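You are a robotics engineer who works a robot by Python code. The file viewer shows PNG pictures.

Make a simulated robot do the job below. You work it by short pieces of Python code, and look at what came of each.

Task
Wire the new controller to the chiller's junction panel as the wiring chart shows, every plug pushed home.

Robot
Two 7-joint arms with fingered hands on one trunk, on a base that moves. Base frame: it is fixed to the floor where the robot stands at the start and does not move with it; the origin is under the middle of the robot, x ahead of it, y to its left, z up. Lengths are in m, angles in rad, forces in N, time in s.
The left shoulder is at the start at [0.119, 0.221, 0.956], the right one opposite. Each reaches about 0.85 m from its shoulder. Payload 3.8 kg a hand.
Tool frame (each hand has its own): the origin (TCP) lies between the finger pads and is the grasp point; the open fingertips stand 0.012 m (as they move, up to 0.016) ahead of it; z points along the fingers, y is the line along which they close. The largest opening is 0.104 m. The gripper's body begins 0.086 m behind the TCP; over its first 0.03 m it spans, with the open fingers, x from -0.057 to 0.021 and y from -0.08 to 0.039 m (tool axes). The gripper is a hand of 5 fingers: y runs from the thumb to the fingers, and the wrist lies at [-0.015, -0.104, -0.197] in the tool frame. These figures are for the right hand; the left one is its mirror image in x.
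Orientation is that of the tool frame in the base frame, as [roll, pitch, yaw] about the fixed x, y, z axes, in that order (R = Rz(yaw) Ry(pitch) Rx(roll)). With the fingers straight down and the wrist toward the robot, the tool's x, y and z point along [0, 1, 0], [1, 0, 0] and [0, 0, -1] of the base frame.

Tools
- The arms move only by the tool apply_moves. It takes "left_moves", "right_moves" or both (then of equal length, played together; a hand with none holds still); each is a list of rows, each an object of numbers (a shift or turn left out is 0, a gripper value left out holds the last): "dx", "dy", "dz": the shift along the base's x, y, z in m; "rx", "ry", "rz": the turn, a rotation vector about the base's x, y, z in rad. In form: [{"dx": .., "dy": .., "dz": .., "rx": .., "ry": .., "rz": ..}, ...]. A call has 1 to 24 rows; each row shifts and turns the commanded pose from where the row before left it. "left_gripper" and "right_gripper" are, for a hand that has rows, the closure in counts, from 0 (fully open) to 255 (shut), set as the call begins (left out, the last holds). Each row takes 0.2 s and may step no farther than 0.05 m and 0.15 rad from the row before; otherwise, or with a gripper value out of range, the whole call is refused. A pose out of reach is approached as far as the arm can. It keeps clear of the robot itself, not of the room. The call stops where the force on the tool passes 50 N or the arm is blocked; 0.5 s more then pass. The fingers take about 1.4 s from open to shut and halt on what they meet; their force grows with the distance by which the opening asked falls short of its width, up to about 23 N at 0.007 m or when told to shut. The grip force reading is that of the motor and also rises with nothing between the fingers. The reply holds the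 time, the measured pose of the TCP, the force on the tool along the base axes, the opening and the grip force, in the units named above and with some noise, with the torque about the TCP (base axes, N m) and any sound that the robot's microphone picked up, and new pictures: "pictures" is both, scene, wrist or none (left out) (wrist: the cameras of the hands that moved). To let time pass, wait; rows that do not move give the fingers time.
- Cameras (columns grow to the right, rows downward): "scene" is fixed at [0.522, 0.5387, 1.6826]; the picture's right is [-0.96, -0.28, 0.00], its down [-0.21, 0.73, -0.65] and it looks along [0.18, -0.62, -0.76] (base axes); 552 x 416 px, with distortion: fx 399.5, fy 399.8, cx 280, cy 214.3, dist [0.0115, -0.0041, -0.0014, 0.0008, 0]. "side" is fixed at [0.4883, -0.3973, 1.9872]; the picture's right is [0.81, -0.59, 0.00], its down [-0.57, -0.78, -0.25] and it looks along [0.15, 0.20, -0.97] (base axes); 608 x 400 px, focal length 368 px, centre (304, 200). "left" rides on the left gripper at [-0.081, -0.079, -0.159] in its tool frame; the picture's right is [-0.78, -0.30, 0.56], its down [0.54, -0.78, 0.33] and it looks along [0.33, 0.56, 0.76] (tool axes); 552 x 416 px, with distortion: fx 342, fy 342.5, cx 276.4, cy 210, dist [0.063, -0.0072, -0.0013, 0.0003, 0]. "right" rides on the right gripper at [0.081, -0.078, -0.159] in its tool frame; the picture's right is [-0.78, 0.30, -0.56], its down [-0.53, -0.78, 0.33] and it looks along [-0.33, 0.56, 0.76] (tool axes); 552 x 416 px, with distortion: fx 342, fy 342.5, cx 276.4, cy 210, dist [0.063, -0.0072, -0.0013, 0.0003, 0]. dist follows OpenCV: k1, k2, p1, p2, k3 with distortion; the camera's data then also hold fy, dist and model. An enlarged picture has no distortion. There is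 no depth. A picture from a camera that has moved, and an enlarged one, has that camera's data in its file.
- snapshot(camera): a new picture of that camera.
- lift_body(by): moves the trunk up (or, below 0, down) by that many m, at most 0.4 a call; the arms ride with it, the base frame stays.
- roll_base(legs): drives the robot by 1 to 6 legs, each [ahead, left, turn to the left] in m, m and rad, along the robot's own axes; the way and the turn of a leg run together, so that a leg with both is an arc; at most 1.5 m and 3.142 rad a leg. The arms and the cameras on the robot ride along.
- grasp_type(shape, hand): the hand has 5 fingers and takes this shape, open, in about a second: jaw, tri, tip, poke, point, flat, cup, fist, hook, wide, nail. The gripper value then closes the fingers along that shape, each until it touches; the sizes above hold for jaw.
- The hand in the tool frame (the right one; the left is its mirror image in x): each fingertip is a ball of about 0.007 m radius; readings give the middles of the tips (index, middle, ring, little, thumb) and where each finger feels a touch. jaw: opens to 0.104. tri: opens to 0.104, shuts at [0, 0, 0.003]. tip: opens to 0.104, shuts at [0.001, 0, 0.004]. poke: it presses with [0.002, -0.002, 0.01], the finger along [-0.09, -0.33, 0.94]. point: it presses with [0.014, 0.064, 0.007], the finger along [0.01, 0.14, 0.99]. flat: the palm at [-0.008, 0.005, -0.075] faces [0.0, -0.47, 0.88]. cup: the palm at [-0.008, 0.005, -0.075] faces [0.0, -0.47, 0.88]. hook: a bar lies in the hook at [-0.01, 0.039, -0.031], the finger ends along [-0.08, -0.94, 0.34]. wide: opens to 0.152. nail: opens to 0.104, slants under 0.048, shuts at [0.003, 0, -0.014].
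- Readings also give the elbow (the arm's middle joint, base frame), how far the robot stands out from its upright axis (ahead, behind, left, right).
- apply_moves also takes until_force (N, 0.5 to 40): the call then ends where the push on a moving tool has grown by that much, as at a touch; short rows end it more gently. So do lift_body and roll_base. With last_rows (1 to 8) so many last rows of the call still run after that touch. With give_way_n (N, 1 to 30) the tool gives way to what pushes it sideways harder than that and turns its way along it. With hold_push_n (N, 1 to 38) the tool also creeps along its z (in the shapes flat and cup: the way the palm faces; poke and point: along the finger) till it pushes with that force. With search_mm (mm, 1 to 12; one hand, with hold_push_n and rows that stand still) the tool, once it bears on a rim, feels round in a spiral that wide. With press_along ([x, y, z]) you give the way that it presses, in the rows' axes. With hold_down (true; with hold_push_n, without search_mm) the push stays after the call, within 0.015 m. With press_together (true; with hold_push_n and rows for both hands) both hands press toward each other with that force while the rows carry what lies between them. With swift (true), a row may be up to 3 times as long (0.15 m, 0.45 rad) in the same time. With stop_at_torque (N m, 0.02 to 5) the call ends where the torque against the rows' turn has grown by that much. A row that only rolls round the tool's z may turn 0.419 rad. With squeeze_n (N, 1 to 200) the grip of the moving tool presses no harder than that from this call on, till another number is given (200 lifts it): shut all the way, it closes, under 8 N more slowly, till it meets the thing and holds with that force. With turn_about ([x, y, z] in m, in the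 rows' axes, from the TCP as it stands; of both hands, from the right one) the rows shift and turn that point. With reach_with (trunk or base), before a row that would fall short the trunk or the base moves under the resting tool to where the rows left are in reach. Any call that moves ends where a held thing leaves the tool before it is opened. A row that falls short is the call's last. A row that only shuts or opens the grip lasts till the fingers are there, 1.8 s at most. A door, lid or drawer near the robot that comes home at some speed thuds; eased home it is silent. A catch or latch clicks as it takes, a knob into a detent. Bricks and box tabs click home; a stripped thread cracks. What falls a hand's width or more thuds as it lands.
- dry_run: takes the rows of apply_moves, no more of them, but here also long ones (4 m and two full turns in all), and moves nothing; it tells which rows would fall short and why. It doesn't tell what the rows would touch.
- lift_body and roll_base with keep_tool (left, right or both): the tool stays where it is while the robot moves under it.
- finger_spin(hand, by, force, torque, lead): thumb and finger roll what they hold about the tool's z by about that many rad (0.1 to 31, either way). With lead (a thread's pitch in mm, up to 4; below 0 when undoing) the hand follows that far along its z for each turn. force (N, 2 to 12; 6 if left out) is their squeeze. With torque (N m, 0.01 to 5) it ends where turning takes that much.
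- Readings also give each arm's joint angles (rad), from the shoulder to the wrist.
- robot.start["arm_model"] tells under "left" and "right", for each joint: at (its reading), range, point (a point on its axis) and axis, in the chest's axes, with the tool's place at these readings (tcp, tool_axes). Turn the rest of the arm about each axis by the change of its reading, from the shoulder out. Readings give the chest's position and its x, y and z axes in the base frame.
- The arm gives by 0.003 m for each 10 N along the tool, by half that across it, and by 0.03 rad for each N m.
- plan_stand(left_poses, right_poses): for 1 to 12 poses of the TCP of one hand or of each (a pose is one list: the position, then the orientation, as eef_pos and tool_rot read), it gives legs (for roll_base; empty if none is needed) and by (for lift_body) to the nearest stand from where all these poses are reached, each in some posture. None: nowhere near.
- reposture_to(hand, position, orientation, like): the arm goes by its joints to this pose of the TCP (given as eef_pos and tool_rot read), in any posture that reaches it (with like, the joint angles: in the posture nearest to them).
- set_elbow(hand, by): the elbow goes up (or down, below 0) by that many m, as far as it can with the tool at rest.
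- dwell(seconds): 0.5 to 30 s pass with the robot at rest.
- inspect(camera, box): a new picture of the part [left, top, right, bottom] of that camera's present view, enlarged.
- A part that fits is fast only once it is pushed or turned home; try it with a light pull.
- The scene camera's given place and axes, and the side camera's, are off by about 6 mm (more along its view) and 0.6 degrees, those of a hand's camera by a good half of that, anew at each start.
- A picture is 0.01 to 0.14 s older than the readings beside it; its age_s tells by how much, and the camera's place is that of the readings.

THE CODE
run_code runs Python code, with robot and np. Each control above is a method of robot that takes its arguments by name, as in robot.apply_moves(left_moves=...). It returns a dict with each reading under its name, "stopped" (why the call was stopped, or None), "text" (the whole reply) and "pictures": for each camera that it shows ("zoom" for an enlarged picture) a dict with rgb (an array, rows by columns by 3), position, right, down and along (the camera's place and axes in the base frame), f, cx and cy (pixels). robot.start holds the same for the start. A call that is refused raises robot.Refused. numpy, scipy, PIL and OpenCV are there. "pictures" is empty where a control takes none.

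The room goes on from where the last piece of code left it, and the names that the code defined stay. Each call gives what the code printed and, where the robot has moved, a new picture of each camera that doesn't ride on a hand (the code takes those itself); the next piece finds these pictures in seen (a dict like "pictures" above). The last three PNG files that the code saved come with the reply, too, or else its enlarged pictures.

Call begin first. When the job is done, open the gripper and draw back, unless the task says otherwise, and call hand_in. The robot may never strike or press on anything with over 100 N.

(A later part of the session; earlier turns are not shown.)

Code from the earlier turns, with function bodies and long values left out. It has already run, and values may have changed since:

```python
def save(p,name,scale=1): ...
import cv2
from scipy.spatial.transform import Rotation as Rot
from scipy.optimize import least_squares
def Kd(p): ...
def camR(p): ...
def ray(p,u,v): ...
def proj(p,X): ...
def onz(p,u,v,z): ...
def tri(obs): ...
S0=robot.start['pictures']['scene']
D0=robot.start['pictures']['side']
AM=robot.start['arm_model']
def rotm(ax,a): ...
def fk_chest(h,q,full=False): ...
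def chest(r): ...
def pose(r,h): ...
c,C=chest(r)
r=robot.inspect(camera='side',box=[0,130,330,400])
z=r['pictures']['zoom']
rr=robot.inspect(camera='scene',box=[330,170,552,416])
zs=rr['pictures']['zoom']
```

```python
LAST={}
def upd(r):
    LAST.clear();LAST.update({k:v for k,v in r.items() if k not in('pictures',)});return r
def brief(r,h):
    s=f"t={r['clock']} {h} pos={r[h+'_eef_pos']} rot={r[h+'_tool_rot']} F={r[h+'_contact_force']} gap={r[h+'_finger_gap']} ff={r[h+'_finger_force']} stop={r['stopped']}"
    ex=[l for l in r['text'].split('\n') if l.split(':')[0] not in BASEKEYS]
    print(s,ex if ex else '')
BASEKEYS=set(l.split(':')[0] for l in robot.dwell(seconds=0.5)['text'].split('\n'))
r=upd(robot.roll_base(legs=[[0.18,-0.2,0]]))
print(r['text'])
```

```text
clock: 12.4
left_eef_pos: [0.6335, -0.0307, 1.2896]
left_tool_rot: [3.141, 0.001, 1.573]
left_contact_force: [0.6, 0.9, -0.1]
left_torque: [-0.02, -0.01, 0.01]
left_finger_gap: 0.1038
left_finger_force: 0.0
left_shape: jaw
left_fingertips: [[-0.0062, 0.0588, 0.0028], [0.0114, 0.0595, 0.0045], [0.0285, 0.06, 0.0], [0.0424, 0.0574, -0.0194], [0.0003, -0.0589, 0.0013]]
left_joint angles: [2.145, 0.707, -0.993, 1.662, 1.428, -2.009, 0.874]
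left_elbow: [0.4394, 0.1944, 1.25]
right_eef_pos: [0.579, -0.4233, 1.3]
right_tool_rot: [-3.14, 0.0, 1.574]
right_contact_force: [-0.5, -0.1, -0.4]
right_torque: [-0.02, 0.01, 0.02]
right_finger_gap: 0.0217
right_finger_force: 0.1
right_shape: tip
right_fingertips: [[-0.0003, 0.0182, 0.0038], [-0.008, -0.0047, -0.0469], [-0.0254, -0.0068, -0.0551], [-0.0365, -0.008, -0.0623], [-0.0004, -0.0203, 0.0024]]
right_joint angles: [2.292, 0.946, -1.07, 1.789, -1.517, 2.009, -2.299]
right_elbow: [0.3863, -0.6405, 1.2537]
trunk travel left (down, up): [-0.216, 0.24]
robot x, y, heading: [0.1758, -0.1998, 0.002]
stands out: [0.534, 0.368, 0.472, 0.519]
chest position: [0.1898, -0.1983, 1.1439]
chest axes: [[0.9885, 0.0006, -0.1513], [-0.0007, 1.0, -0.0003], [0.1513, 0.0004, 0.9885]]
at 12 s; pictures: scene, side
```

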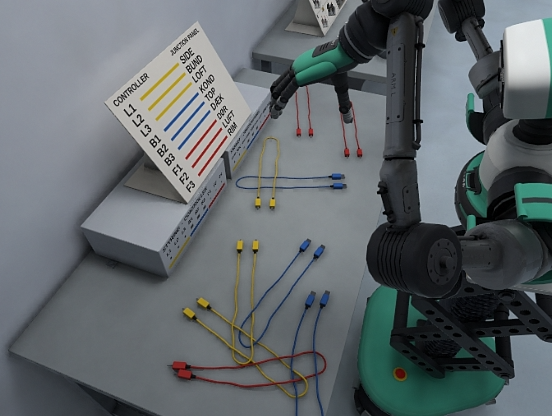

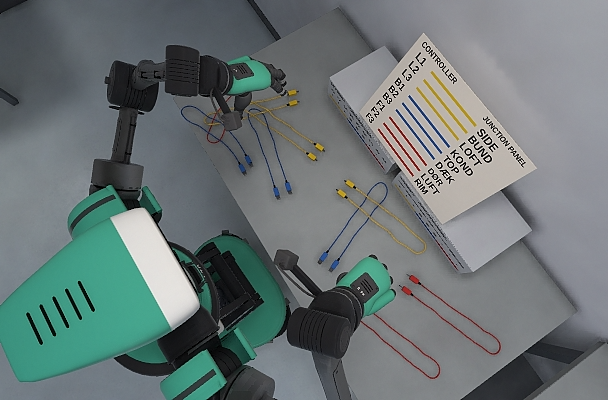

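```python
def ik(h,P,R,c,C,q0,wq=1e-3):
    lo=np.array(AM[h]['range'])[:,0];hi=np.array(AM[h]['range'])[:,1]
    Pc=C.T@(np.array(P)-c);Rc=C.T@R;q=np.clip(np.array(q0,float),lo,hi)
    for it in range(80):
        T,RT,pts,axs=fk_chest(h,q,True)
        e=np.r_[Pc-T,0.3*Rot.from_matrix(Rc@RT.T).as_rotvec()]
        J=np.vstack([np.cross(axs,T-pts).T,0.3*axs.T])
        free=np.ones(7,bool)
        for k in range(3):
            Jf=J*free;dq=Jf.T@np.linalg.solve(Jf@Jf.T+1e-4*np.eye(6),e)
            bad=((q<=lo+1e-9)&(dq<0))|((q>=hi-1e-9)&(dq>0))
            if not (bad&free).any():break
            free&=~bad
        n=np.abs(dq).max()
        if n>0.3:dq*=0.3/n
        q=np.clip(q+dq,lo,hi)
        if np.linalg.norm(e)<2e-4:break
    return q,np.linalg.norm(e),C@pts[3]+c,min((q-lo).min(),(hi-q).min())
def toolR(h,opt,yaw,th,roll=0.0):
    # plug forward direction yaw (rad), tool tilt th toward plug tip; opt A: index side toward tip
    f=np.array([np.cos(yaw),np.sin(yaw),0]);up=np.array([0,0,1.]);l=np.cross(up,f)
    z=np.sin(th)*f-np.cos(th)*up
    s=1 if (h=='left')==(opt=='A') else -1
    y=s*l;x=np.cross(y,z);R=np.stack([x,y,z],1)
    return rotm(f,roll)@R if roll else R
rng=np.random.default_rng(0)
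def sols(h,P,R,c,C,n=25):
    lo=np.array(AM[h]['range'])[:,0];hi=np.array(AM[h]['range'])[:,1];out=[]
    for i in range(n):
        q,e,el,m=ik(h,P,R,c,C,rng.uniform(lo,hi))
        if e<1e-3: out.append((m,q,el))
    out.sort(key=lambda t:-t[0]);return out
c,C=chest(LAST)
for h,y in [('right',-0.45),('left',-0.05)]:
  for opt,th in [('A',0.4),('B',0.78)]:
    R=toolR(h,opt,-0.06,th);print(h,opt)
    P=[0.89,y,0.85]
    print(' from now',ik(h,P,R,c,C,LAST[h+'_joint angles']))
    for s in sols(h,P,R,c,C)[:5]:print('   ',s)
```

```text
right A
 from now (array([ 1.5209,  0.2985, -1.5493,  0.8149, -2.4255,  1.5254, -0.7718]), np.float64(7.372252072973358e-05), array([ 0.5112, -0.4769,  1.0812]), np.float64(0.43682654392343645))
    (np.float64(0.48813151329551463), array([ 1.5325,  0.2982, -1.5763,  0.8142,  0.7401, -1.519 ,  2.3767]), array([ 0.5118, -0.4767,  1.0837]))
    (np.float64(0.3073526984408108), array([ 1.8012,  0.2037, -2.2583,  0.8142,  1.347 , -1.3051,  2.5025]), array([ 0.5203, -0.4559,  1.1423]))
    (np.float64(0.25211633576551934), array([ 1.0944, -0.1493,  0.0057,  0.8147,  2.3465,  1.5033, -1.3201]), array([ 0.4802, -0.376 ,  0.9924]))
    (np.float64(0.07906044413998403), array([ 1.8715,  0.1327, -2.4866,  0.8154, -1.5772,  1.2166, -0.6277]), array([ 0.5212, -0.4401,  1.1585]))
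    (np.float64(0.07206903789718355), array([ 1.3547,  0.262 , -1.1449,  0.8147, -2.7903,  1.5999, -0.8978]), array([ 0.5033, -0.4688,  1.0457]))
right B
 from now (array([ 1.9544,  0.6191, -2.5393,  1.1048, -2.6734, -0.4717, -2.7533]), np.float64(4.619779684532298e-06), array([ 0.4758, -0.575 ,  1.1713]), np.float64(0.02635886649751873))
    (np.float64(1.0700896150226322), array([ 1.3237,  0.8036, -1.3164,  1.105 , -1.0987,  0.6241,  1.2336]), array([ 0.4379, -0.6096,  1.0584]))
    (np.float64(1.0700621580013567), array([ 1.0682,  0.7001, -0.8181,  1.105 , -1.4949,  0.8077,  1.3121]), array([ 0.4298, -0.5909,  1.0099]))
    (np.float64(0.4829648128672077), array([ 1.5256,  0.8141, -1.6738,  1.1043,  2.3794, -0.5241, -2.0464]), array([ 0.4462, -0.6114,  1.0918]))
    (np.float64(0.30173598856767914), array([ 0.9196,  0.0072,  0.4123,  1.1051, -2.5606,  1.3779,  1.0033]), array([ 0.4514, -0.4333,  0.947 ]))
    (np.float64(0.1835105120806375), array([ 1.8493, -0.2179,  2.2859,  1.1052,  2.1685,  1.2024,  0.1414]), array([ 0.5192, -0.3779,  1.1555]))
left A
 from now (array([ 1.4751,  0.0919, -1.4405,  0.729 ,  0.5868, -1.5533,  2.331 ]), np.float64(1.555325081128187e-05), array([0.5143, 0.0206, 1.0698]), np.float64(0.45384408930760545))
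    (np.float64(0.3119347085542455), array([ 1.1902, -0.0895, -0.5748,  0.729 , -0.2924, -1.5978,  2.0329]), array([ 0.4909, -0.0192,  1.0125]))
    (np.float64(0.20976910453265418), array([ 1.8076, -0.0215, -2.3559,  0.7296, -1.6634,  1.2835, -0.6485]), array([ 0.5211, -0.0041,  1.1421]))
    (np.float64(0.17591245301139669), array([ 1.817 , -0.032 , -2.3897,  0.7289,  1.5128, -1.2711,  2.4939]), array([ 0.5208, -0.0065,  1.144 ]))
    (np.float64(0.09543947407541864), array([ 1.1221, -0.306 , -0.0205,  0.7299,  2.2774,  1.4871, -1.2787]), array([ 0.4752, -0.0656,  1.0051]))
    (np.float64(0.08347518785639074), array([ 1.122 , -0.318 ,  0.0089,  0.7299,  2.2481,  1.4789, -1.2856]), array([ 0.4745, -0.0681,  1.0056]))
left B
 from now (array([ 1.2837,  0.6331, -1.2256,  1.1123,  1.8432, -0.6603, -1.8024]), np.float64(6.043905382939083e-06), array([0.461 , 0.1733, 1.04  ]), np.float64(1.0191777932122288))
    (np.float64(1.0598297187091477), array([ 1.4291,  0.6584, -1.4916,  1.1126, -1.0541,  0.5616,  1.2676]), array([0.4678, 0.1783, 1.0682]))
    (np.float64(1.0595404209325747), array([ 1.4247,  0.6581, -1.4837,  1.1126, -1.0619,  0.5643,  1.2704]), array([0.4676, 0.1783, 1.0673]))
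    (np.float64(1.0539575980702238), array([ 1.3726,  0.6525, -1.3897,  1.1126, -1.1523,  0.5977,  1.3009]), array([0.4651, 0.1772, 1.0574]))
    (np.float64(0.9569802765957394), array([ 1.4944,  0.6595, -1.6086,  1.1126, -0.9317,  0.5229,  1.2186]), array([0.4709, 0.1785, 1.0806]))
    (np.float64(0.9086344742916359), array([ 1.0558,  0.5072, -0.7571,  1.1126, -1.6761,  0.8646,  1.3638]), array([0.4504, 0.1471, 0.9908]))
at 12 s; pictures: none, as the robot has not moved
```

```python
def rows_to(P0,R0,P1,R1,step=0.04,astep=0.12,nmin=1):
    d=np.array(P1)-P0;rv=Rot.from_matrix(R1@R0.T).as_rotvec()
    n=int(max(nmin,np.ceil(np.linalg.norm(d)/step),np.ceil(np.linalg.norm(rv)/astep)))
    return [dict(dx=float(d[0]/n),dy=float(d[1]/n),dz=float(d[2]/n),rx=float(rv[0]/n),ry=float(rv[1]/n),rz=float(rv[2]/n)) for _ in range(n)]
def mv(h,rows,g=None,**kw):
    if g is not None: kw[h+'_gripper']=int(g)
    return upd(robot.apply_moves(**{h+'_moves':rows},**kw))
def dry(h,rows):
    return robot.dry_run(**{h+'_moves':rows})['text']
def goto(h,P,R=None,step=0.04,astep=0.12,check=True,g=None,quiet=False,**kw):
    P0,R0=pose(LAST,h);R=R0 if R is None else R
    rows=rows_to(P0,R0,P,R,step,astep)
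    if check:
        t=dry(h,rows if len(rows)<=24 else rows_to(P0,R0,P,R,step*len(rows)/22,astep*len(rows)/22))
        if not t.startswith('every row is in reach'): raise RuntimeError('dry: '+t)
    for i in range(0,len(rows),24):
        r=mv(h,rows[i:i+24],g,**kw)
        if r['stopped']: break
    P1,R1=pose(r,h);e=np.linalg.norm(P1-P);ea=Rot.from_matrix(R@R1.T).magnitude()
    if not quiet or r['stopped'] or e>0.004 or ea>0.03: brief(r,h);print('   err',round(e,4),round(ea,4),'q',r[h+'_joint angles'],'elbow',r[h+'_elbow'])
    return r
CAMT={'right':(np.array([0.081,-0.078,-0.159]),None),'left':(np.array([-0.081,-0.079,-0.159]),None)}
for h in CAMT:
    acc=[];accR=[]
    for i in range(3):
        r=robot.snapshot(camera=h);p=r['pictures'][h]
        rr=r if h+'_eef_pos' in r else LAST
        P,R=pose(rr,h);acc.append(R.T@(p['position']-P));accR.append(R.T@camR(p))
    CAMT[h]=(np.mean(acc,0),Rot.from_matrix(np.array(accR)).mean().as_matrix());print(h,h+'_eef_pos' in r,np.array(acc),CAMT[h][1])
def lookpose(h,cp,target,Rref,uv=(276,150)):
    # tool pose putting the camera at cp with target at pixel uv, nearest in turn to Rref
    t,Rc=CAMT[h];d=np.array([(uv[0]-276.4)/342,(uv[1]-210)/342,1.]);d/=np.linalg.norm(d)
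    a=Rref@Rc@d;b=np.array(target,float)-cp;b/=np.linalg.norm(b)
    ax=np.cross(a,b);R=rotm(ax,np.arctan2(np.linalg.norm(ax),a@b))@Rref
    return np.array(cp)-R@t,R
RDEF=np.array([[0,1,0],[1,0,0],[0,0,-1.]])
r=upd(robot.grasp_type(shape='tip',hand='left'));r=mv('left',[{}],g=170)
P,R=lookpose('right',np.array([0.60,-0.40,1.04]),[0.92,-0.45,0.85],RDEF);print(P,R)
r=goto('right',P,R)
r=robot.snapshot(camera='right');save(r['pictures']['right'],'a.png',1.5)
```

```text
right False [[ 0.0818 -0.0786 -0.1581]
 [ 0.0818 -0.0786 -0.1581]
 [ 0.0818 -0.0786 -0.1581]] [[-0.7769 -0.5323 -0.3363]
 [ 0.2918 -0.7777  0.5568]
 [-0.5579  0.3344  0.7595]]
left False [[-0.0804 -0.0787 -0.1604]
 [-0.0804 -0.0787 -0.1604]
 [-0.0804 -0.0787 -0.1604]] [[-0.7761  0.5349  0.3341]
 [-0.2963 -0.7769  0.5555]
 [ 0.5567  0.3321  0.7615]]
[ 0.7234 -0.4659  0.9048] [[-0.1158  0.9634  0.2419]
 [ 0.9932  0.1087  0.0425]
 [ 0.0147  0.2452 -0.9694]]
t=18.8 right pos=[0.7228, -0.4671, 0.9046] rot=[2.892, -0.016, 1.689] F=[-0.3, -0.2, 0.5] gap=0.0217 ff=0.0 stop=None ["right joints allow a turn about the tool's z of: [5.585, -0.349]"]
   err 0.0013 0.0031 q [1.531, 1.368, -1.566, 2.101, -2.402, 0.768, -2.161] elbow [0.3166, -0.6982, 1.1153]
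at 19 s; pictures: scene, side, a.png
```

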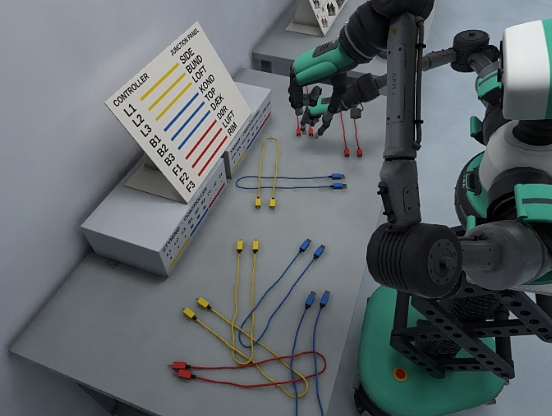

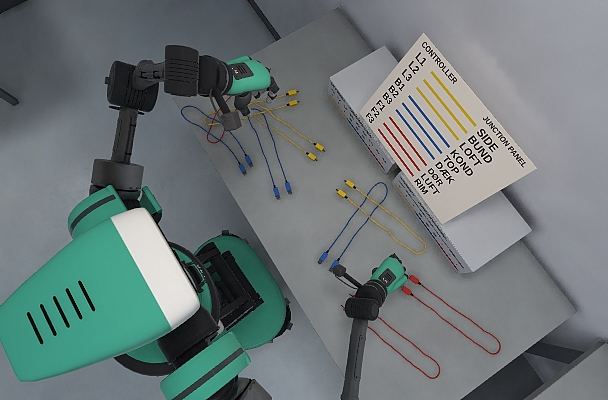

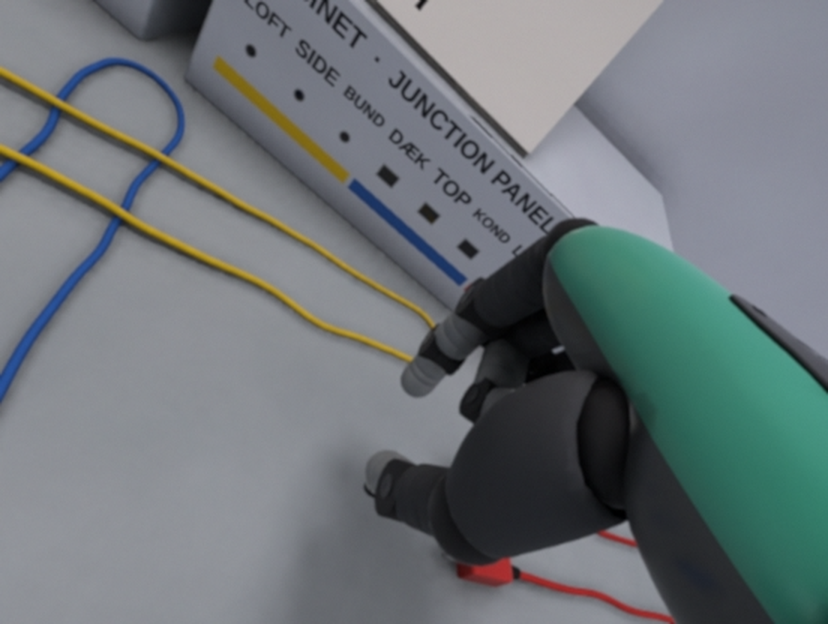

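```python
def zoom_px(cam,u,v,w=92):
    W,H=(608,400) if cam=='side' else (552,416)
    hh=w*H/W;u=min(max(u,w/2),W-w/2);v=min(max(v,hh/2),H-hh/2)
    r=robot.inspect(camera=cam,box=[float(u-w/2),float(v-hh/2),float(u+w/2),float(v+hh/2)]);return r['pictures']['zoom']
def snap(cam): return robot.snapshot(camera=cam)['pictures'][cam]
def meta(p): return {k:v for k,v in p.items() if k!='rgb'}
z1=zoom_px('right',200,62);z2=zoom_px('right',285,140)
print(meta(z1));print(meta(z2));print(meta(snap('right')))
save(z1,'a.png',1.5);save(z2,'b.png',1.5)
for i in range(4):
    r=mv('right',[{}],pictures='wrist');p=r['pictures']['right'];P,R=pose(r,'right');print(P,r['right_tool_rot'],p['position'],R.T@(p['position']-P),Rot.from_matrix(R.T@camR(p)).as_rotvec(),r['robot x, y, heading'])
```

```text
{'position': array([ 0.5995, -0.4027,  1.0393]), 'right': array([ 0.2408, -0.7617,  0.6014]), 'down': array([-0.6036, -0.6028, -0.5217]), 'along': array([ 0.76  , -0.2373, -0.6051]), 'f': 2080.1, 'cx': 733.5, 'cy': 1091.6, 'age_s': 0.086}
{'position': array([ 0.5995, -0.4027,  1.0393]), 'right': array([ 0.2408, -0.7617,  0.6014]), 'down': array([-0.6036, -0.6028, -0.5217]), 'along': array([ 0.76  , -0.2373, -0.6051]), 'f': 2056.9, 'cx': 224.5, 'cy': 626.4, 'age_s': 0.086}
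{'position': array([ 0.5995, -0.4027,  1.0393]), 'right': array([ 0.2408, -0.7617,  0.6014]), 'down': array([-0.6036, -0.6028, -0.5217]), 'along': array([ 0.76  , -0.2373, -0.6051]), 'f': 342.0, 'cx': 276.4, 'cy': 210.0, 'fy': 342.5, 'dist': array([ 0.063 , -0.0072, -0.0013,  0.0003,  0.    ]), 'model': 'radial', 'age_s': 0.086}
[ 0.723  -0.4672  0.9046] [2.892, -0.016, 1.689] [ 0.5997 -0.4028  1.0393] [ 0.0806 -0.0783 -0.1577] [-0.6756  0.6717  2.5054] [0.1757, -0.1997, 0.002]
[ 0.723  -0.4672  0.9047] [2.892, -0.014, 1.688] [ 0.5997 -0.4028  1.0393] [ 0.0803 -0.0784 -0.1577] [-0.6728  0.6726  2.5061] [0.1757, -0.1997, 0.002]
[ 0.723  -0.4672  0.9046] [2.892, -0.014, 1.688] [ 0.5997 -0.4028  1.0393] [ 0.0803 -0.0784 -0.1578] [-0.6728  0.6725  2.506 ] [0.1757, -0.1997, 0.002]
[ 0.723  -0.4672  0.9046] [2.892, -0.014, 1.688] [ 0.5997 -0.4027  1.0393] [ 0.0804 -0.0784 -0.1578] [-0.6728  0.6725  2.506 ] [0.1757, -0.1997, 0.002]
at 20 s; pictures: scene, side, a.png, b.png
```

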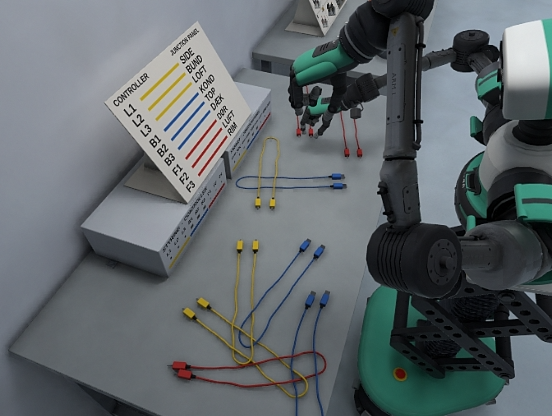

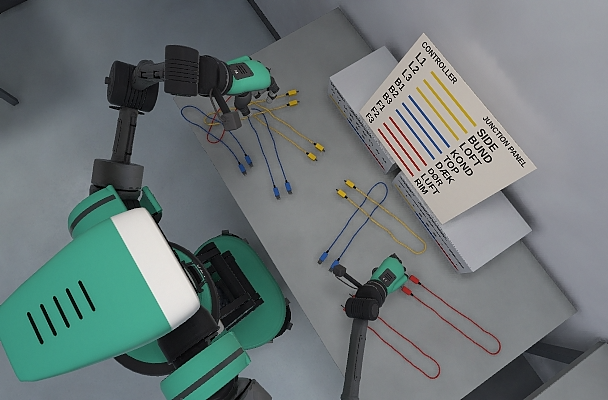

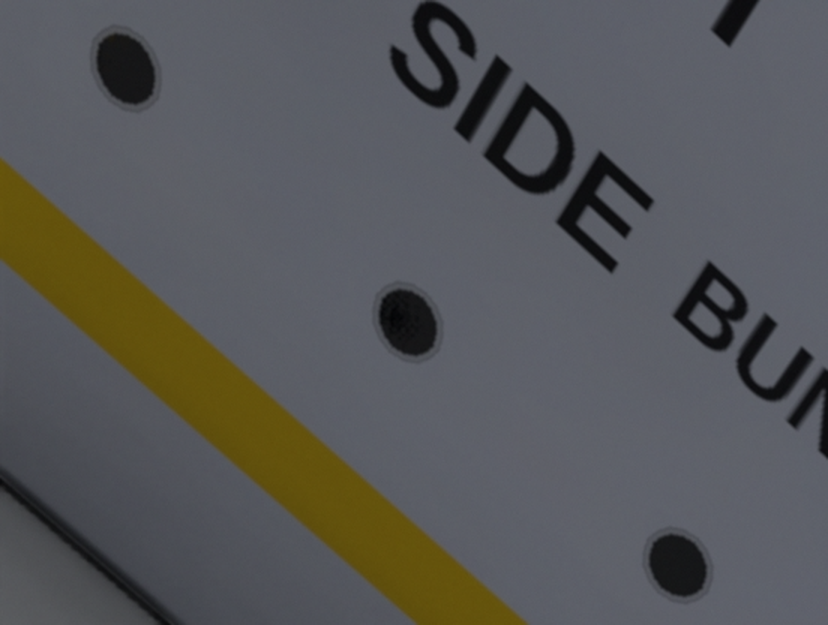

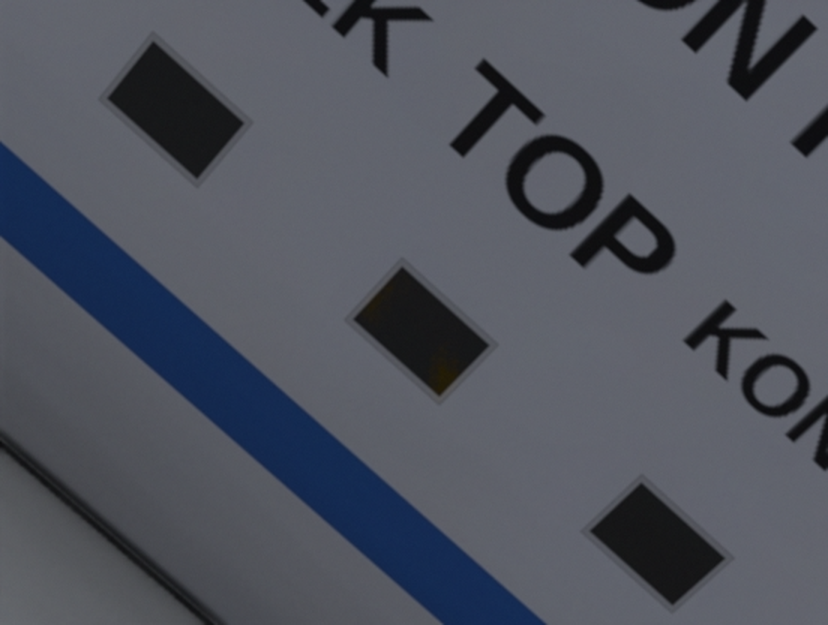

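```python
def zoom_at(cam,X,size,p=None):
    p=p or snap(cam);uv=proj(p,X)[0];d=(np.array(X)-p['position'])@p['along']
    w=max(size*p['f']/d, 92 if cam!='side' else 102);return zoom_px(cam,uv[0],uv[1],min(w,540))
def settle(h,n=2,pics='wrist'):
    return mv(h,[{}]*n,pictures=pics)
VIEWS=[]
P,R=lookpose('right',np.array([0.50,-0.38,1.04]),[0.60,-0.36,0.807],RDEF,uv=(200,200));print(P,R)
r=goto('right',P,R);r=settle('right');p=r['pictures']['right'];save(p,'a.png',1.5)
z=zoom_at('right',[0.605,-0.36,0.807],0.11,p);save(z,'b.png',1.8)
```

```text
[ 0.5632 -0.4208  0.8606] [[-0.0834  0.9875 -0.134 ]
 [ 0.9753  0.1085  0.1926]
 [ 0.2047 -0.1146 -0.9721]]
t=21.5 right pos=[0.5611, -0.4205, 0.8613] rot=[-3.025, -0.206, 1.653] F=[0.5, -0.4, -0.8] gap=0.0217 ff=0.0 stop=None ["right joints allow a turn about the tool's z of: [5.585, -0.349]"]
   err 0.0023 0.0033 q [1.436, 1.585, -1.569, 2.428, -2.087, 0.885, -2.171] elbow [0.2557, -0.7117, 1.1293]
at 22 s; pictures: scene, side, a.png, b.png
```

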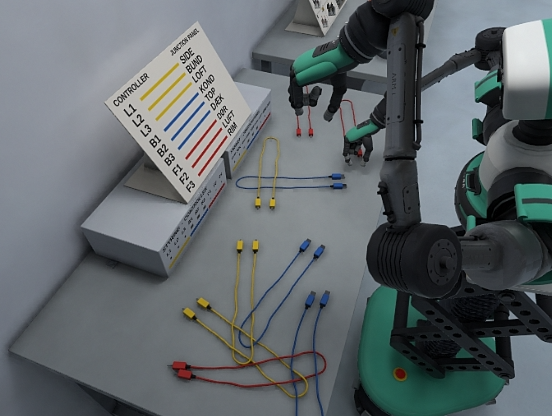

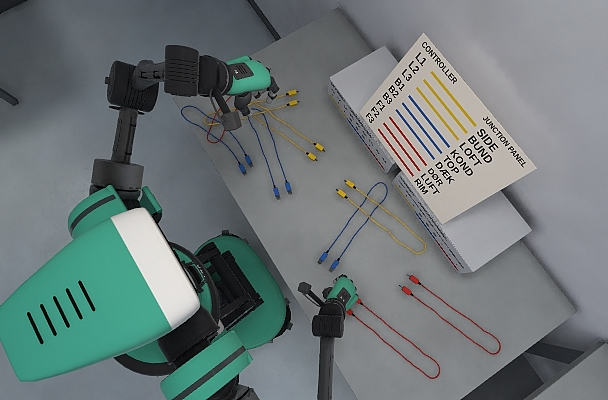

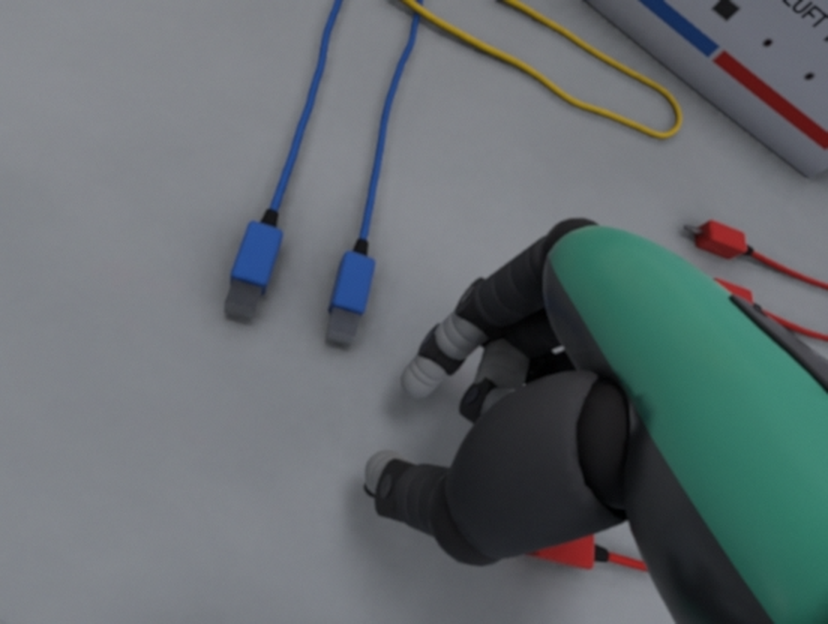

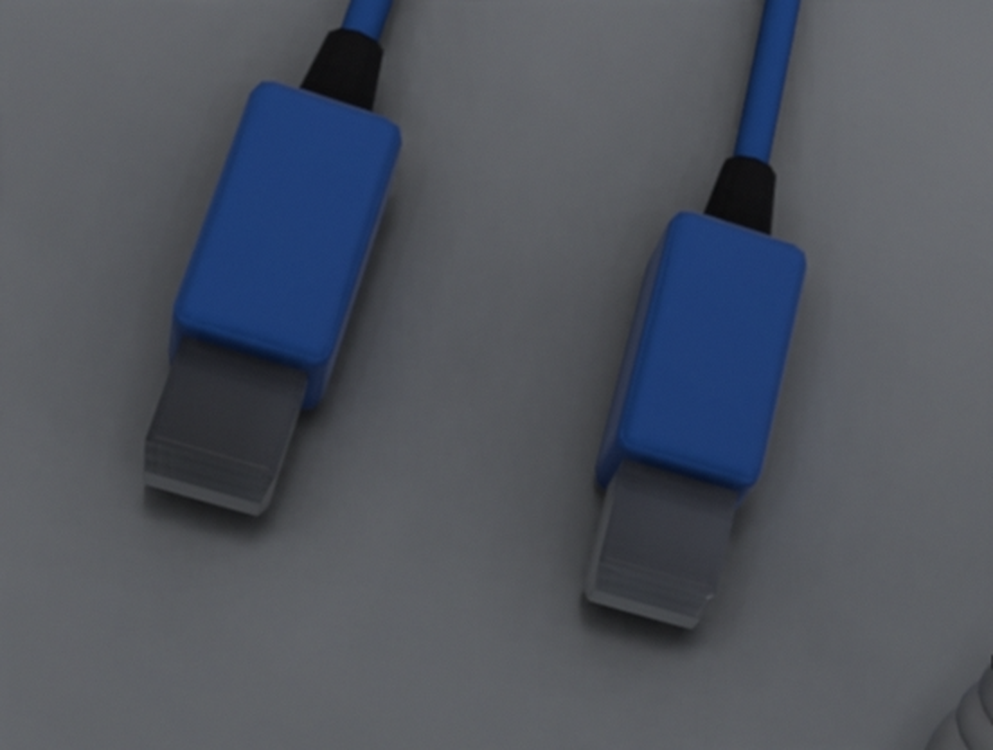

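```python
X,e=tri([(z2,657/1.5,544/1.5),(p,726/1.5,8/1.5)]);print(X,e)
pts=[(z1,126,68),(z1,408,322),(z1,678,565),(z2,176,110),(z2,421,331),(z2,657,544),(p,768,42),(p,809,76)]
E=np.array([onz(a,u/1.5,v/1.5,X[2]) for a,u,v in pts]);print(E,np.linalg.norm(np.diff(E,axis=0),axis=1))
def blob(z,uv,rad=60,show=None):
    # darkest blob nearest uv; returns sub-pixel centroid, area
    g=np.asarray(z['rgb']).astype(float).mean(2);g=cv2.GaussianBlur(g,(0,0),1.0)
    u,v=int(round(uv[0])),int(round(uv[1]));H,W=g.shape
    x0,x1,y0,y1=max(u-rad,0),min(u+rad,W),max(v-rad,0),min(v+rad,H)
    if x1-x0<rad or y1-y0<rad: return None
    s=g[y0:y1,x0:x1];bg=np.median(s);lo=np.percentile(s,0.7)
    if lo>0.75*bg: return None
    m=(g<(bg+lo)/2).astype('uint8');n,lab,st,ce=cv2.connectedComponentsWithStats(m)
    best=None
    for i in range(1,n):
        x,y,w,h_,a=st[i]
        if a<40 or x==0 or y==0 or x+w==W or y+h_==H or max(w,h_)>2.2*rad: continue
        cnt=cv2.findContours((lab==i).astype('uint8'),cv2.RETR_EXTERNAL,cv2.CHAIN_APPROX_NONE)[0][0]
        hull=cv2.convexHull(cnt);sol=a/max(cv2.contourArea(hull)+len(cnt)/2,1)
        if sol<0.88: continue
        d=np.hypot(*(ce[i]-uv))
        if d<rad and(best is None or d<best[0]): best=(d,ce[i],a,cnt[:,0,:].astype(float))
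    return None if best is None else best[1:]
for a,u,v in pts[:6]:
    b=blob(a,(u/1.5,v/1.5));print(b[:2])
```

```text
[ 0.8811 -0.4798  0.8839] [0.0009462597979030469, 0.0009462597979032243]
[[ 0.889  -0.3137  0.8839]
 [ 0.8875 -0.347   0.8839]
 [ 0.8859 -0.3804  0.8839]
 [ 0.8844 -0.4138  0.8839]
 [ 0.8828 -0.4472  0.8839]
 [ 0.8812 -0.4808  0.8839]
 [ 0.8795 -0.5127  0.8839]
 [ 0.8768 -0.5462  0.8839]] [0.0333 0.0334 0.0335 0.0334 0.0336 0.0319 0.0336]
(array([83.3203, 45.4676]), np.int32(1433))
(array([271.3757, 214.6488]), np.int32(1307))
(array([451.438 , 376.7901]), np.int32(1258))
(array([116.4779,  73.1185]), np.int32(4026))
(array([280.1876, 220.8935]), np.int32(3784))
(array([437.6762, 362.6653]), np.int32(3567))
at 22 s; pictures: none, as the robot has not moved
```

```python
P,R=lookpose('right',np.array([0.60,-0.62,0.99]),[0.90,-0.47,0.86],rotm([0,1,0],-0.4)@RDEF,uv=(200,140));print(P,R)
r=goto('right',[0.60,-0.48,0.93],quiet=True)
r=goto('right',P,R);r=settle('right');p2=r['pictures']['right'];save(p2,'a.png',1.5);print(proj(p2,E)*1.5)
```

```text
[ 0.7596 -0.6119  0.879 ] [[-0.4182  0.8232  0.3839]
 [ 0.8861  0.2767  0.3718]
 [ 0.1999  0.4957 -0.8452]]
Traceback (most recent call last):
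  File "code14", line 4, in <module>
    r=goto('right',P,R);r=settle('right');p2=r['pictures']['right'];save(p2,'a.png',1.5);print(proj(p2,E)*1.5)
  File "code10", line 16, in goto
    if not t.startswith('every row is in reach'): raise RuntimeError('dry: '+t)
                                                  ^^^^^^^^^^^^^^^^^^^^^^^^^^^^^
RuntimeError: dry: right hand would fall short: row 3, 4, 5, 6 (row 3: joint 7 at its end (1 is at the shoulder); short by 0.007 m and 0.017 rad; another posture of the arm reaches the last pose; with reach_with the robot looks for a place from which the rows are in reach)
right fingertips at the last pose, as now bent (base frame): [[0.776, -0.603, 0.885], [0.742, -0.635, 0.916], [0.743, -0.654, 0.918], [0.744, -0.667, 0.921], [0.744, -0.614, 0.867]]
at 23 s; pictures: scene, side
```

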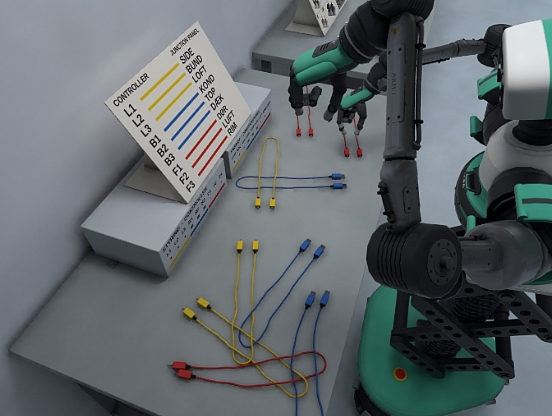

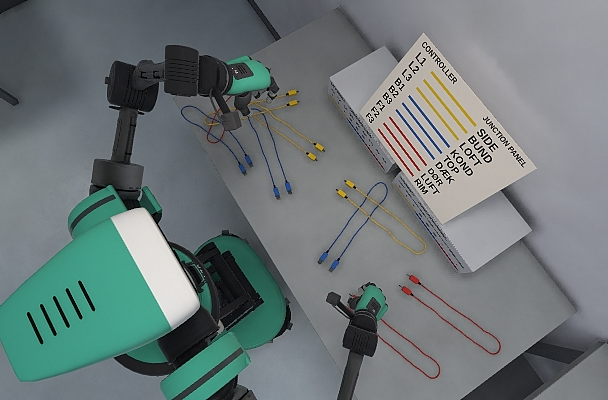

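```python
BASEKEYS|={"right joints allow a turn about the tool's z of","left joints allow a turn about the tool's z of"}
def eul(R): return [float(a) for a in Rot.from_matrix(R).as_euler('xyz')]
Rr=rotm([0,1,0],-0.5)@RDEF
r=goto('right',[0.68,-0.48,1.08],rotm([0,1,0],-0.3)@RDEF)
q=np.array(r['right_joint angles']);like=q.copy();like[4]+=np.pi;like[5]*=-1;like[6]+=np.pi;print(like)
Pn,Rn=pose(r,'right')
r=upd(robot.reposture_to(hand='right',position=[float(a) for a in Pn],orientation=eul(Rn),like=[float(a) for a in like]));brief(r,'right');print(r['right_joint angles'])
r=goto('right',P,R);r=settle('right');p2=r['pictures']['right'];save(p2,'a.png',1.5);print(proj(p2,E)*1.5)
```

```text
t=24.8 right pos=[0.6819, -0.4775, 1.0799] rot=[2.84, -0.003, 1.568] F=[-0.8, 0.1, 0.6] gap=0.0217 ff=0.0 stop=None 
   err 0.0031 0.0044 q [1.67, 1.463, -1.192, 2.269, -2.066, 1.18, -2.251] elbow [0.2868, -0.7076, 1.1456]
[ 1.67    1.463  -1.192   2.269   1.0756 -1.18    0.8906]
t=29.1 right pos=[0.6824, -0.4767, 1.0781] rot=[2.84, -0.002, 1.565] F=[-0.3, 0.5, 0.2] gap=0.0217 ff=0.0 stop=None 
[1.415, 1.445, -0.953, 2.265, 1.045, -1.194, 0.881]
t=31.2 right pos=[0.7575, -0.6118, 0.8779] rot=[2.613, -0.2, 2.016] F=[0.1, 0.7, -1.0] gap=0.0217 ff=0.1 stop=None 
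   err 0.0024 0.0051 q [0.967, 1.414, -1.131, 1.442, 2.85, -0.485, -1.314] elbow [0.2913, -0.7044, 1.0939]
[[117.7449  44.1169]
 [155.0785  71.0714]
 [193.2452  98.5678]
 [232.4688 126.747 ]
 [272.3889 155.4545]
 [313.5475 184.9985]
 [353.65   213.8218]
 [396.7002 245.3238]]
at 32 s; pictures: scene, side, a.png
```

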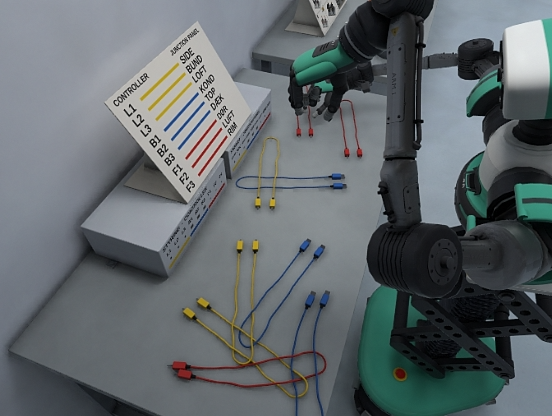

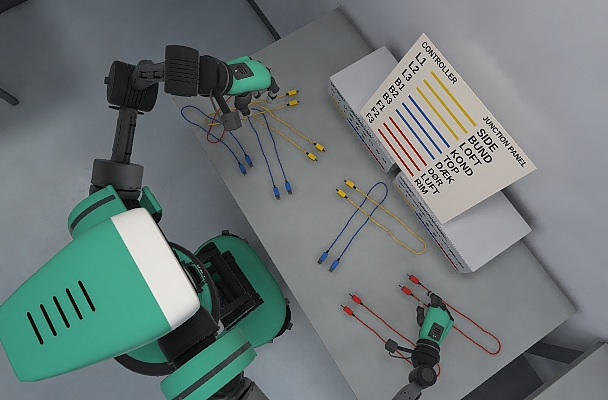

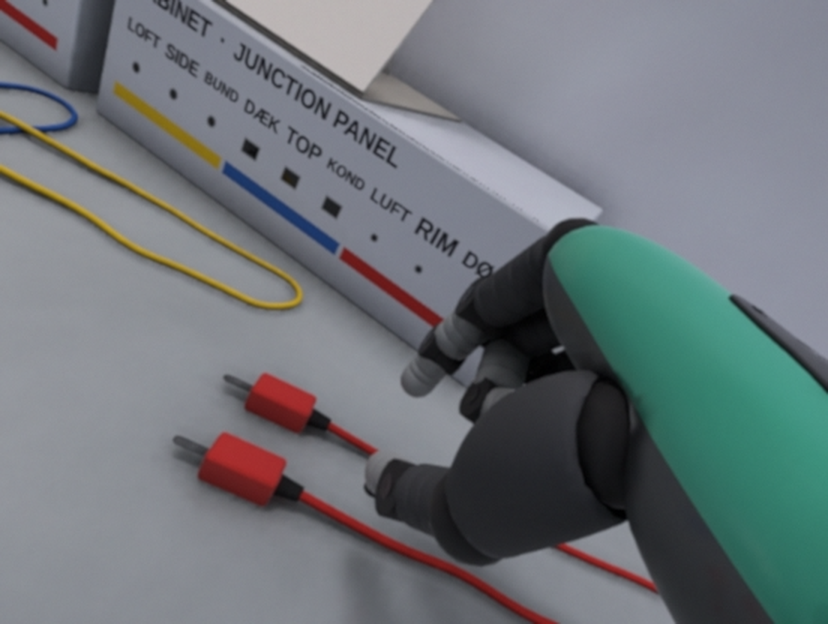

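```python
uv2=[(136,67),(173,94),(211,121),(250,149),(290,177),(331,207),(374,237),(418,269)]
E=np.array([tri([(a,u/1.5,v/1.5),(p2,b[0]/1.5,b[1]/1.5)])[0] for (a,u,v),b in zip(pts,uv2)]);print(E,np.linalg.norm(np.diff(E,axis=0),axis=1))
zr=zoom_px('right',160,310,110);save(zr,'b.png',1.8)
JN=['LOFT','SIDE','BUND','DAEK','TOP','KOND','LUFT','RIM','DOR'];CN=['L1','L2','L3','B1','B2','B3','F1','F2','F3']
d=(E[5]-E[0])/5;SK={n:E[0]+d*i for i,n in enumerate(JN)}
OBS=[]
HANDMASK={}
def survey(h,names,tag=None):
    r=settle(h);p=r['pictures'][h];P,R=pose(r,h);uv=proj(p,[SK[n] for n in names]);got=[];todo=[]
    for n,q in zip(names,uv):
        if 8<q[0]<544 and 8<q[1]<408 and (SK[n]-p['position'])@p['along']>0: todo.append((n,q))
    res=[]
    while todo:
        n0,q0=todo[0];grp=[t for t in todo if np.all(np.abs(t[1]-q0)<[66,44])]
        qs=np.array([t[1] for t in grp]);cen=(qs.min(0)+qs.max(0))/2
        if np.any(qs.max(0)-qs.min(0)>[66,44]): grp=grp[:1];cen=q0
        z=zoom_px(h,cen[0],cen[1],100)
        for n,q in grp:
            u=proj(z,SK[n])[0];b=blob(z,u,rad=70)
            if b is not None:
                res.append(dict(h=h,n=n,cam=meta(z),P=P,R=R,uv=b[0],area=b[1],cnt=b[2],view=len(VIEWS),q=r[h+'_joint angles'],base=r['robot x, y, heading']));got.append((n,np.round(b[0]-u).astype(int).tolist(),int(b[1])))
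        todo=[t for t in todo if t[0] not in [g[0] for g in grp]]
    VIEWS.append(p);OBS.extend(res);print(len(VIEWS)-1,got);return res
res=survey('right',JN[:8])
```

```text
[[ 0.9149 -0.3055  0.8691]
 [ 0.9128 -0.3419  0.8692]
 [ 0.9105 -0.3782  0.8696]
 [ 0.9084 -0.4146  0.8699]
 [ 0.9061 -0.4508  0.8704]
 [ 0.9041 -0.4871  0.8704]
 [ 0.9064 -0.5221  0.8707]
 [ 0.9051 -0.5587  0.8701]] [0.0364 0.0365 0.0365 0.0363 0.0363 0.0351 0.0366]
0 [('LOFT', [-3, 5], 707), ('SIDE', [-2, 5], 743), ('BUND', [-2, 5], 794), ('DAEK', [-1, 5], 2806), ('TOP', [-2, 5], 3033), ('KOND', [-1, 5], 3254), ('LUFT', [-1, 5], 469), ('RIM', [-1, 4], 503)]
at 32 s; pictures: scene, side, b.png
```

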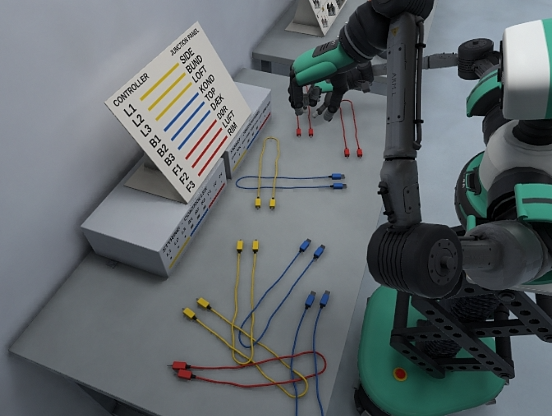

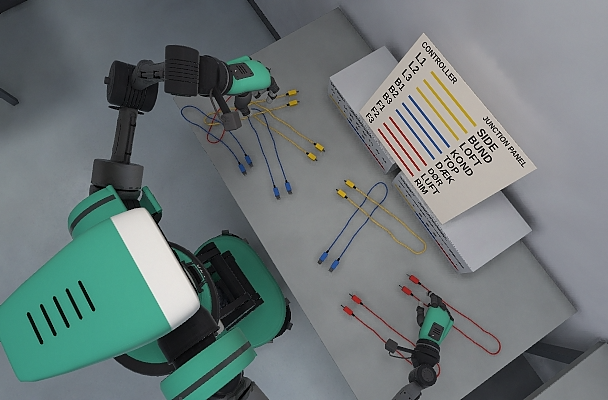

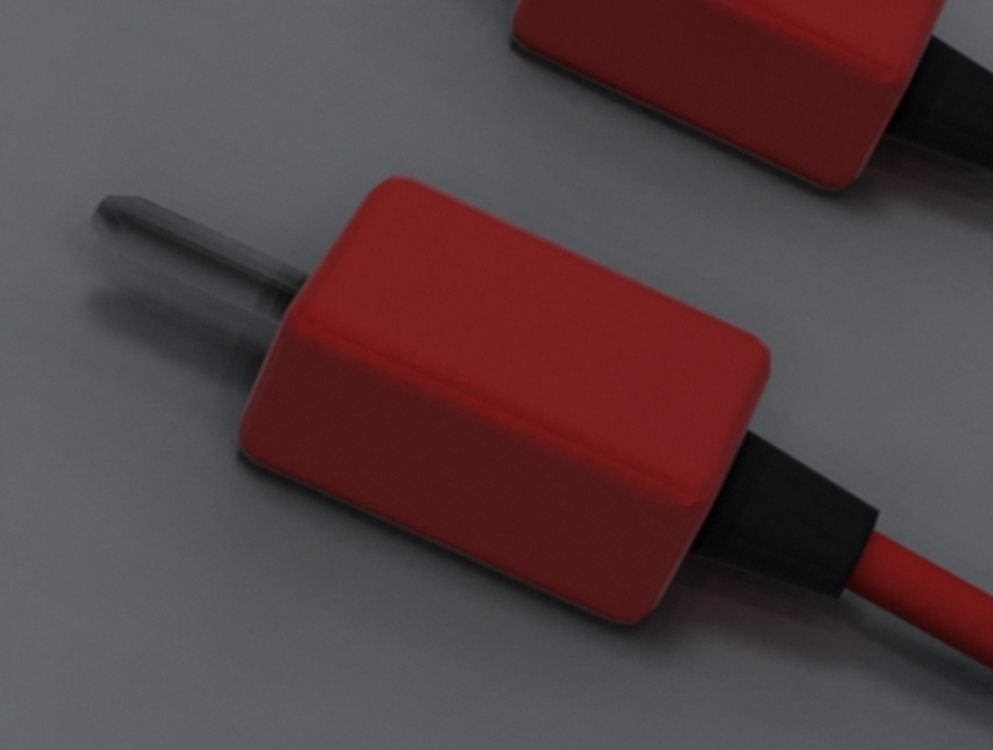

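```python
for n,a,b in [('TL',(105,103),(426,33)),('TR',(197,22),(537,170)),('BR',(250.5,107),(443,223)),('BL',(187,203),(363,122)),('Jtop FR',(270,90),(463,272))]:
    print(n,tri([(S0,*a),(D0,*b)]))
print('BR', tri([(p2,363/1.5,91/1.5),(S0,250.5,107)]),tri([(p2,363/1.5,91/1.5),(D0,443,223)]))
r=goto('right',[0.72,-0.55,0.95],rotm([0,0,1],-0.3)@RDEF)
res=survey('right',JN)
RA=toolR('right','A',-0.06,0.35)
r=goto('right',[0.78,-0.50,0.93],rotm([0,0,1],-0.8)@RDEF);res=survey('right',JN)
r=goto('right',[0.80,-0.50,0.90],RA);res=survey('right',JN);save(VIEWS[-1],'a.png',1.5)
```

```text
TL (array([ 1.1026, -0.0668,  1.1883]), [0.010511258785382881, 0.010511258785382737])
TR (array([ 1.0761, -0.4914,  1.1814]), [0.008175889499301868, 0.008175889499302104])
BR (array([ 0.9235, -0.4743,  0.9411]), [0.005604847198833002, 0.00560484719883288])
BL (array([ 0.9601, -0.0748,  0.8963]), [1.141879238496773e-05, 1.1418792384802751e-05])
Jtop FR (array([ 0.895 , -0.6167,  0.9164]), [0.0033635579303145694, 0.0033635579303144788])
BR (array([ 0.9163, -0.47  ,  0.9413]), [0.0009417363079058705, 0.0009417363079060369]) (array([ 0.927 , -0.4697,  0.9405]), [0.005005629221641791, 0.005005629221641764])
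t=34.3 right pos=[0.7211, -0.55, 0.9512] rot=[3.139, -0.002, 1.265] F=[0.1, 0.3, 0.5] gap=0.0217 ff=0.0 stop=None 
   err 0.0016 0.0067 q [1.442, 1.319, -1.22, 1.934, 1.012, -1.269, 0.962] elbow [0.3282, -0.6942, 1.1164]
1 [('DAEK', [-32, -28], 5808), ('TOP', [-27, -24], 4831), ('KOND', [-23, -21], 3958), ('LUFT', [-20, -19], 464), ('RIM', [-18, -17], 392), ('DOR', [-17, -16], 334)]
t=36.2 right pos=[0.7802, -0.501, 0.9314] rot=[3.138, 0.0, 0.77] F=[0.5, 0.5, -0.9] gap=0.0217 ff=0.0 stop=None 
   err 0.0017 0.0037 q [1.468, 0.892, -1.258, 1.642, 0.77, -1.637, 1.454] elbow [0.4299, -0.6278, 1.0913]
2 [('KOND', [-45, -18], 3976), ('LUFT', [-38, -16], 410), ('RIM', [-33, -14], 326), ('DOR', [-29, -13], 263)]
t=39.5 right pos=[0.8002, -0.4992, 0.8997] rot=[3.137, -0.345, -0.056] F=[0.0, 0.8, -0.5] gap=0.0217 ff=0.0 stop=None 
   err 0.0009 0.007 q [1.379, 0.7, -1.237, 1.478, 0.593, -1.866, 2.332] elbow [0.4592, -0.5848, 1.0632]
3 [('RIM', [-67, 20], 388), ('DOR', [-60, 15], 303)]
at 40 s; pictures: scene, side, a.png
```

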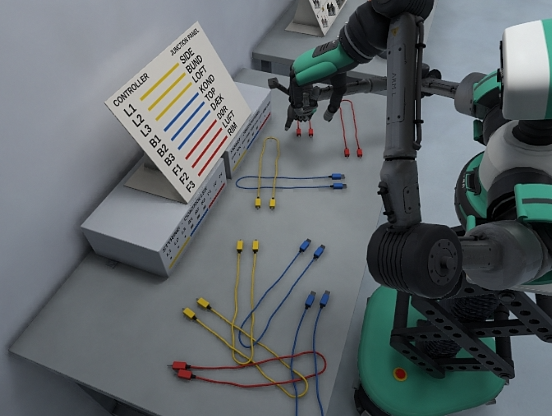

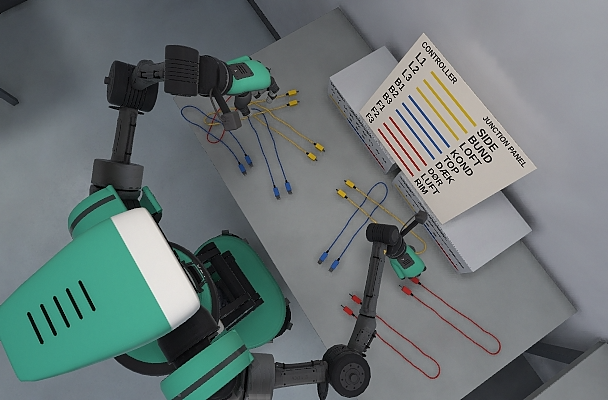

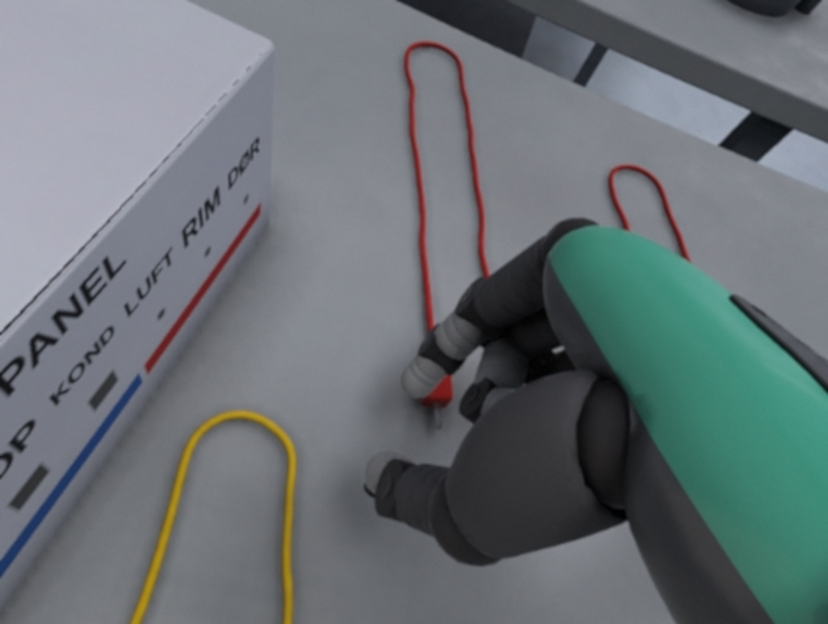

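```python
HE={'left':np.zeros(6),'right':np.zeros(6)}
def corr(p,h,he=None):
    he=HE[h] if he is None else he
    q=dict(p);R=camR(p);q['position']=np.array(p['position'])+R@he[:3];R2=R@Rot.from_rotvec(he[3:]).as_matrix()
    q['right'],q['down'],q['along']=R2[:,0],R2[:,1],R2[:,2];return q
def pin(p,X):
    Y=(np.atleast_2d(X)-p['position'])@np.stack([p['right'],p['down'],p['along']],1)
    return np.c_[p['cx']+p['f']*Y[:,0]/Y[:,2],p['cy']+p['f']*Y[:,1]/Y[:,2]],Y[:,2]
def panel(par,names):
    x,y,z,yaw,pitch=par;d=np.array([np.sin(yaw),-np.cos(yaw),0])
    return {n:np.array([x,y,z])+d*pitch*(i-4) for i,n in enumerate(names)}
PJ=np.r_[SK['TOP'],-0.06,0.0364];PC=np.r_[0.93,-0.09,0.87,-0.06,0.0364]
def camfromtool(o):
    t,Rc=CAMN[o['h']];q=dict(o['cam']);q['position']=o['P']+o['R']@t;R=o['R']@Rc;q['right'],q['down'],q['along']=R.T;return q
CAMN={h:(np.array([s*0.081,-0.078,-0.159]),CAMT[h][1]) for h,s in [('right',1),('left',-1)]}
def BA(obs,usetool=False,apply=True,verbose=True):
    global PJ,PC
    cams=[camfromtool(o) if usetool else o['cam'] for o in obs]
    def f(x,split=False):
        S={**panel(x[12:17],JN),**panel(x[17:22],CN)};out=[]
        for o,cm in zip(obs,cams):
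            he=x[:6] if o['h']=='right' else x[6:12]
            uv,d=pin(corr(cm,o['h'],he),S[o['n']]);out.append((uv[0]-o['uv'])*d[0]/cm['f']*1000)
        out=np.array(out)
        if split:return out
        pr=np.r_[x[0:3]/0.004,x[3:6]/0.007,x[6:9]/0.004,x[9:12]/0.007,(x[12:17]-PJ)/0.1,(x[17:22]-PC)/0.1]*0.3
        return np.r_[out.ravel(),pr]
    s=least_squares(f,np.r_[HE['right'],HE['left'],PJ,PC],x_scale=0.001);x=s.x;res=f(x,True)
    if verbose:
        print('rms mm',np.sqrt((res**2).mean()),'HE r',x[:6],'l',x[6:12],'\nPJ',x[12:17],'PC',x[17:22])
        for v in sorted(set(o['view'] for o in obs)):
            m=np.array([o['view']==v for o in obs]);print('  view',v,[o['h'] for o in obs if o['view']==v][0],m.sum(),res[m].mean(0).round(2),res[m].std(0).round(2))
    if apply:
        HE['right']=x[:6];HE['left']=x[6:12];PJ=x[12:17];PC=x[17:22];SK.update(panel(PJ,JN));SK.update(panel(PC,CN))
    return x
x=BA(OBS,True,False);x=BA(OBS)
```

```text
rms mm 0.22189710407020077 HE r [-0.0039 -0.006   0.0145 -0.0174  0.0063  0.0178] l [ 0. -0.  0.  0.  0. -0.] 
PJ [ 0.9109 -0.4539  0.8687 -0.0841  0.0352] PC [ 0.93   -0.09    0.87   -0.06    0.0364]
  view 0 right 8 [-0.03 -0.03] [0.12 0.13]
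  view 1 right 6 [ 0.28 -0.05] [0.04 0.07]
  view 2 right 4 [-0.44  0.23] [0.05 0.05]
  view 3 right 2 [ 0.14 -0.2 ] [0.07 0.17]
rms mm 0.08543026339410345 HE r [-0.0004 -0.0028  0.0063 -0.0002  0.0021  0.0087] l [ 0.  0.  0. -0. -0.  0.] 
PJ [ 0.9115 -0.4499  0.8702 -0.0628  0.0361] PC [ 0.93   -0.09    0.87   -0.06    0.0364]
  view 0 right 8 [-0.05 -0.01] [0.09 0.02]
  view 1 right 6 [0.05 0.06] [0.04 0.03]
  view 2 right 4 [ 0.05 -0.15] [0.04 0.06]
  view 3 right 2 [-0.03  0.14] [0.02 0.  ]
at 40 s; pictures: none, as the robot has not moved
```

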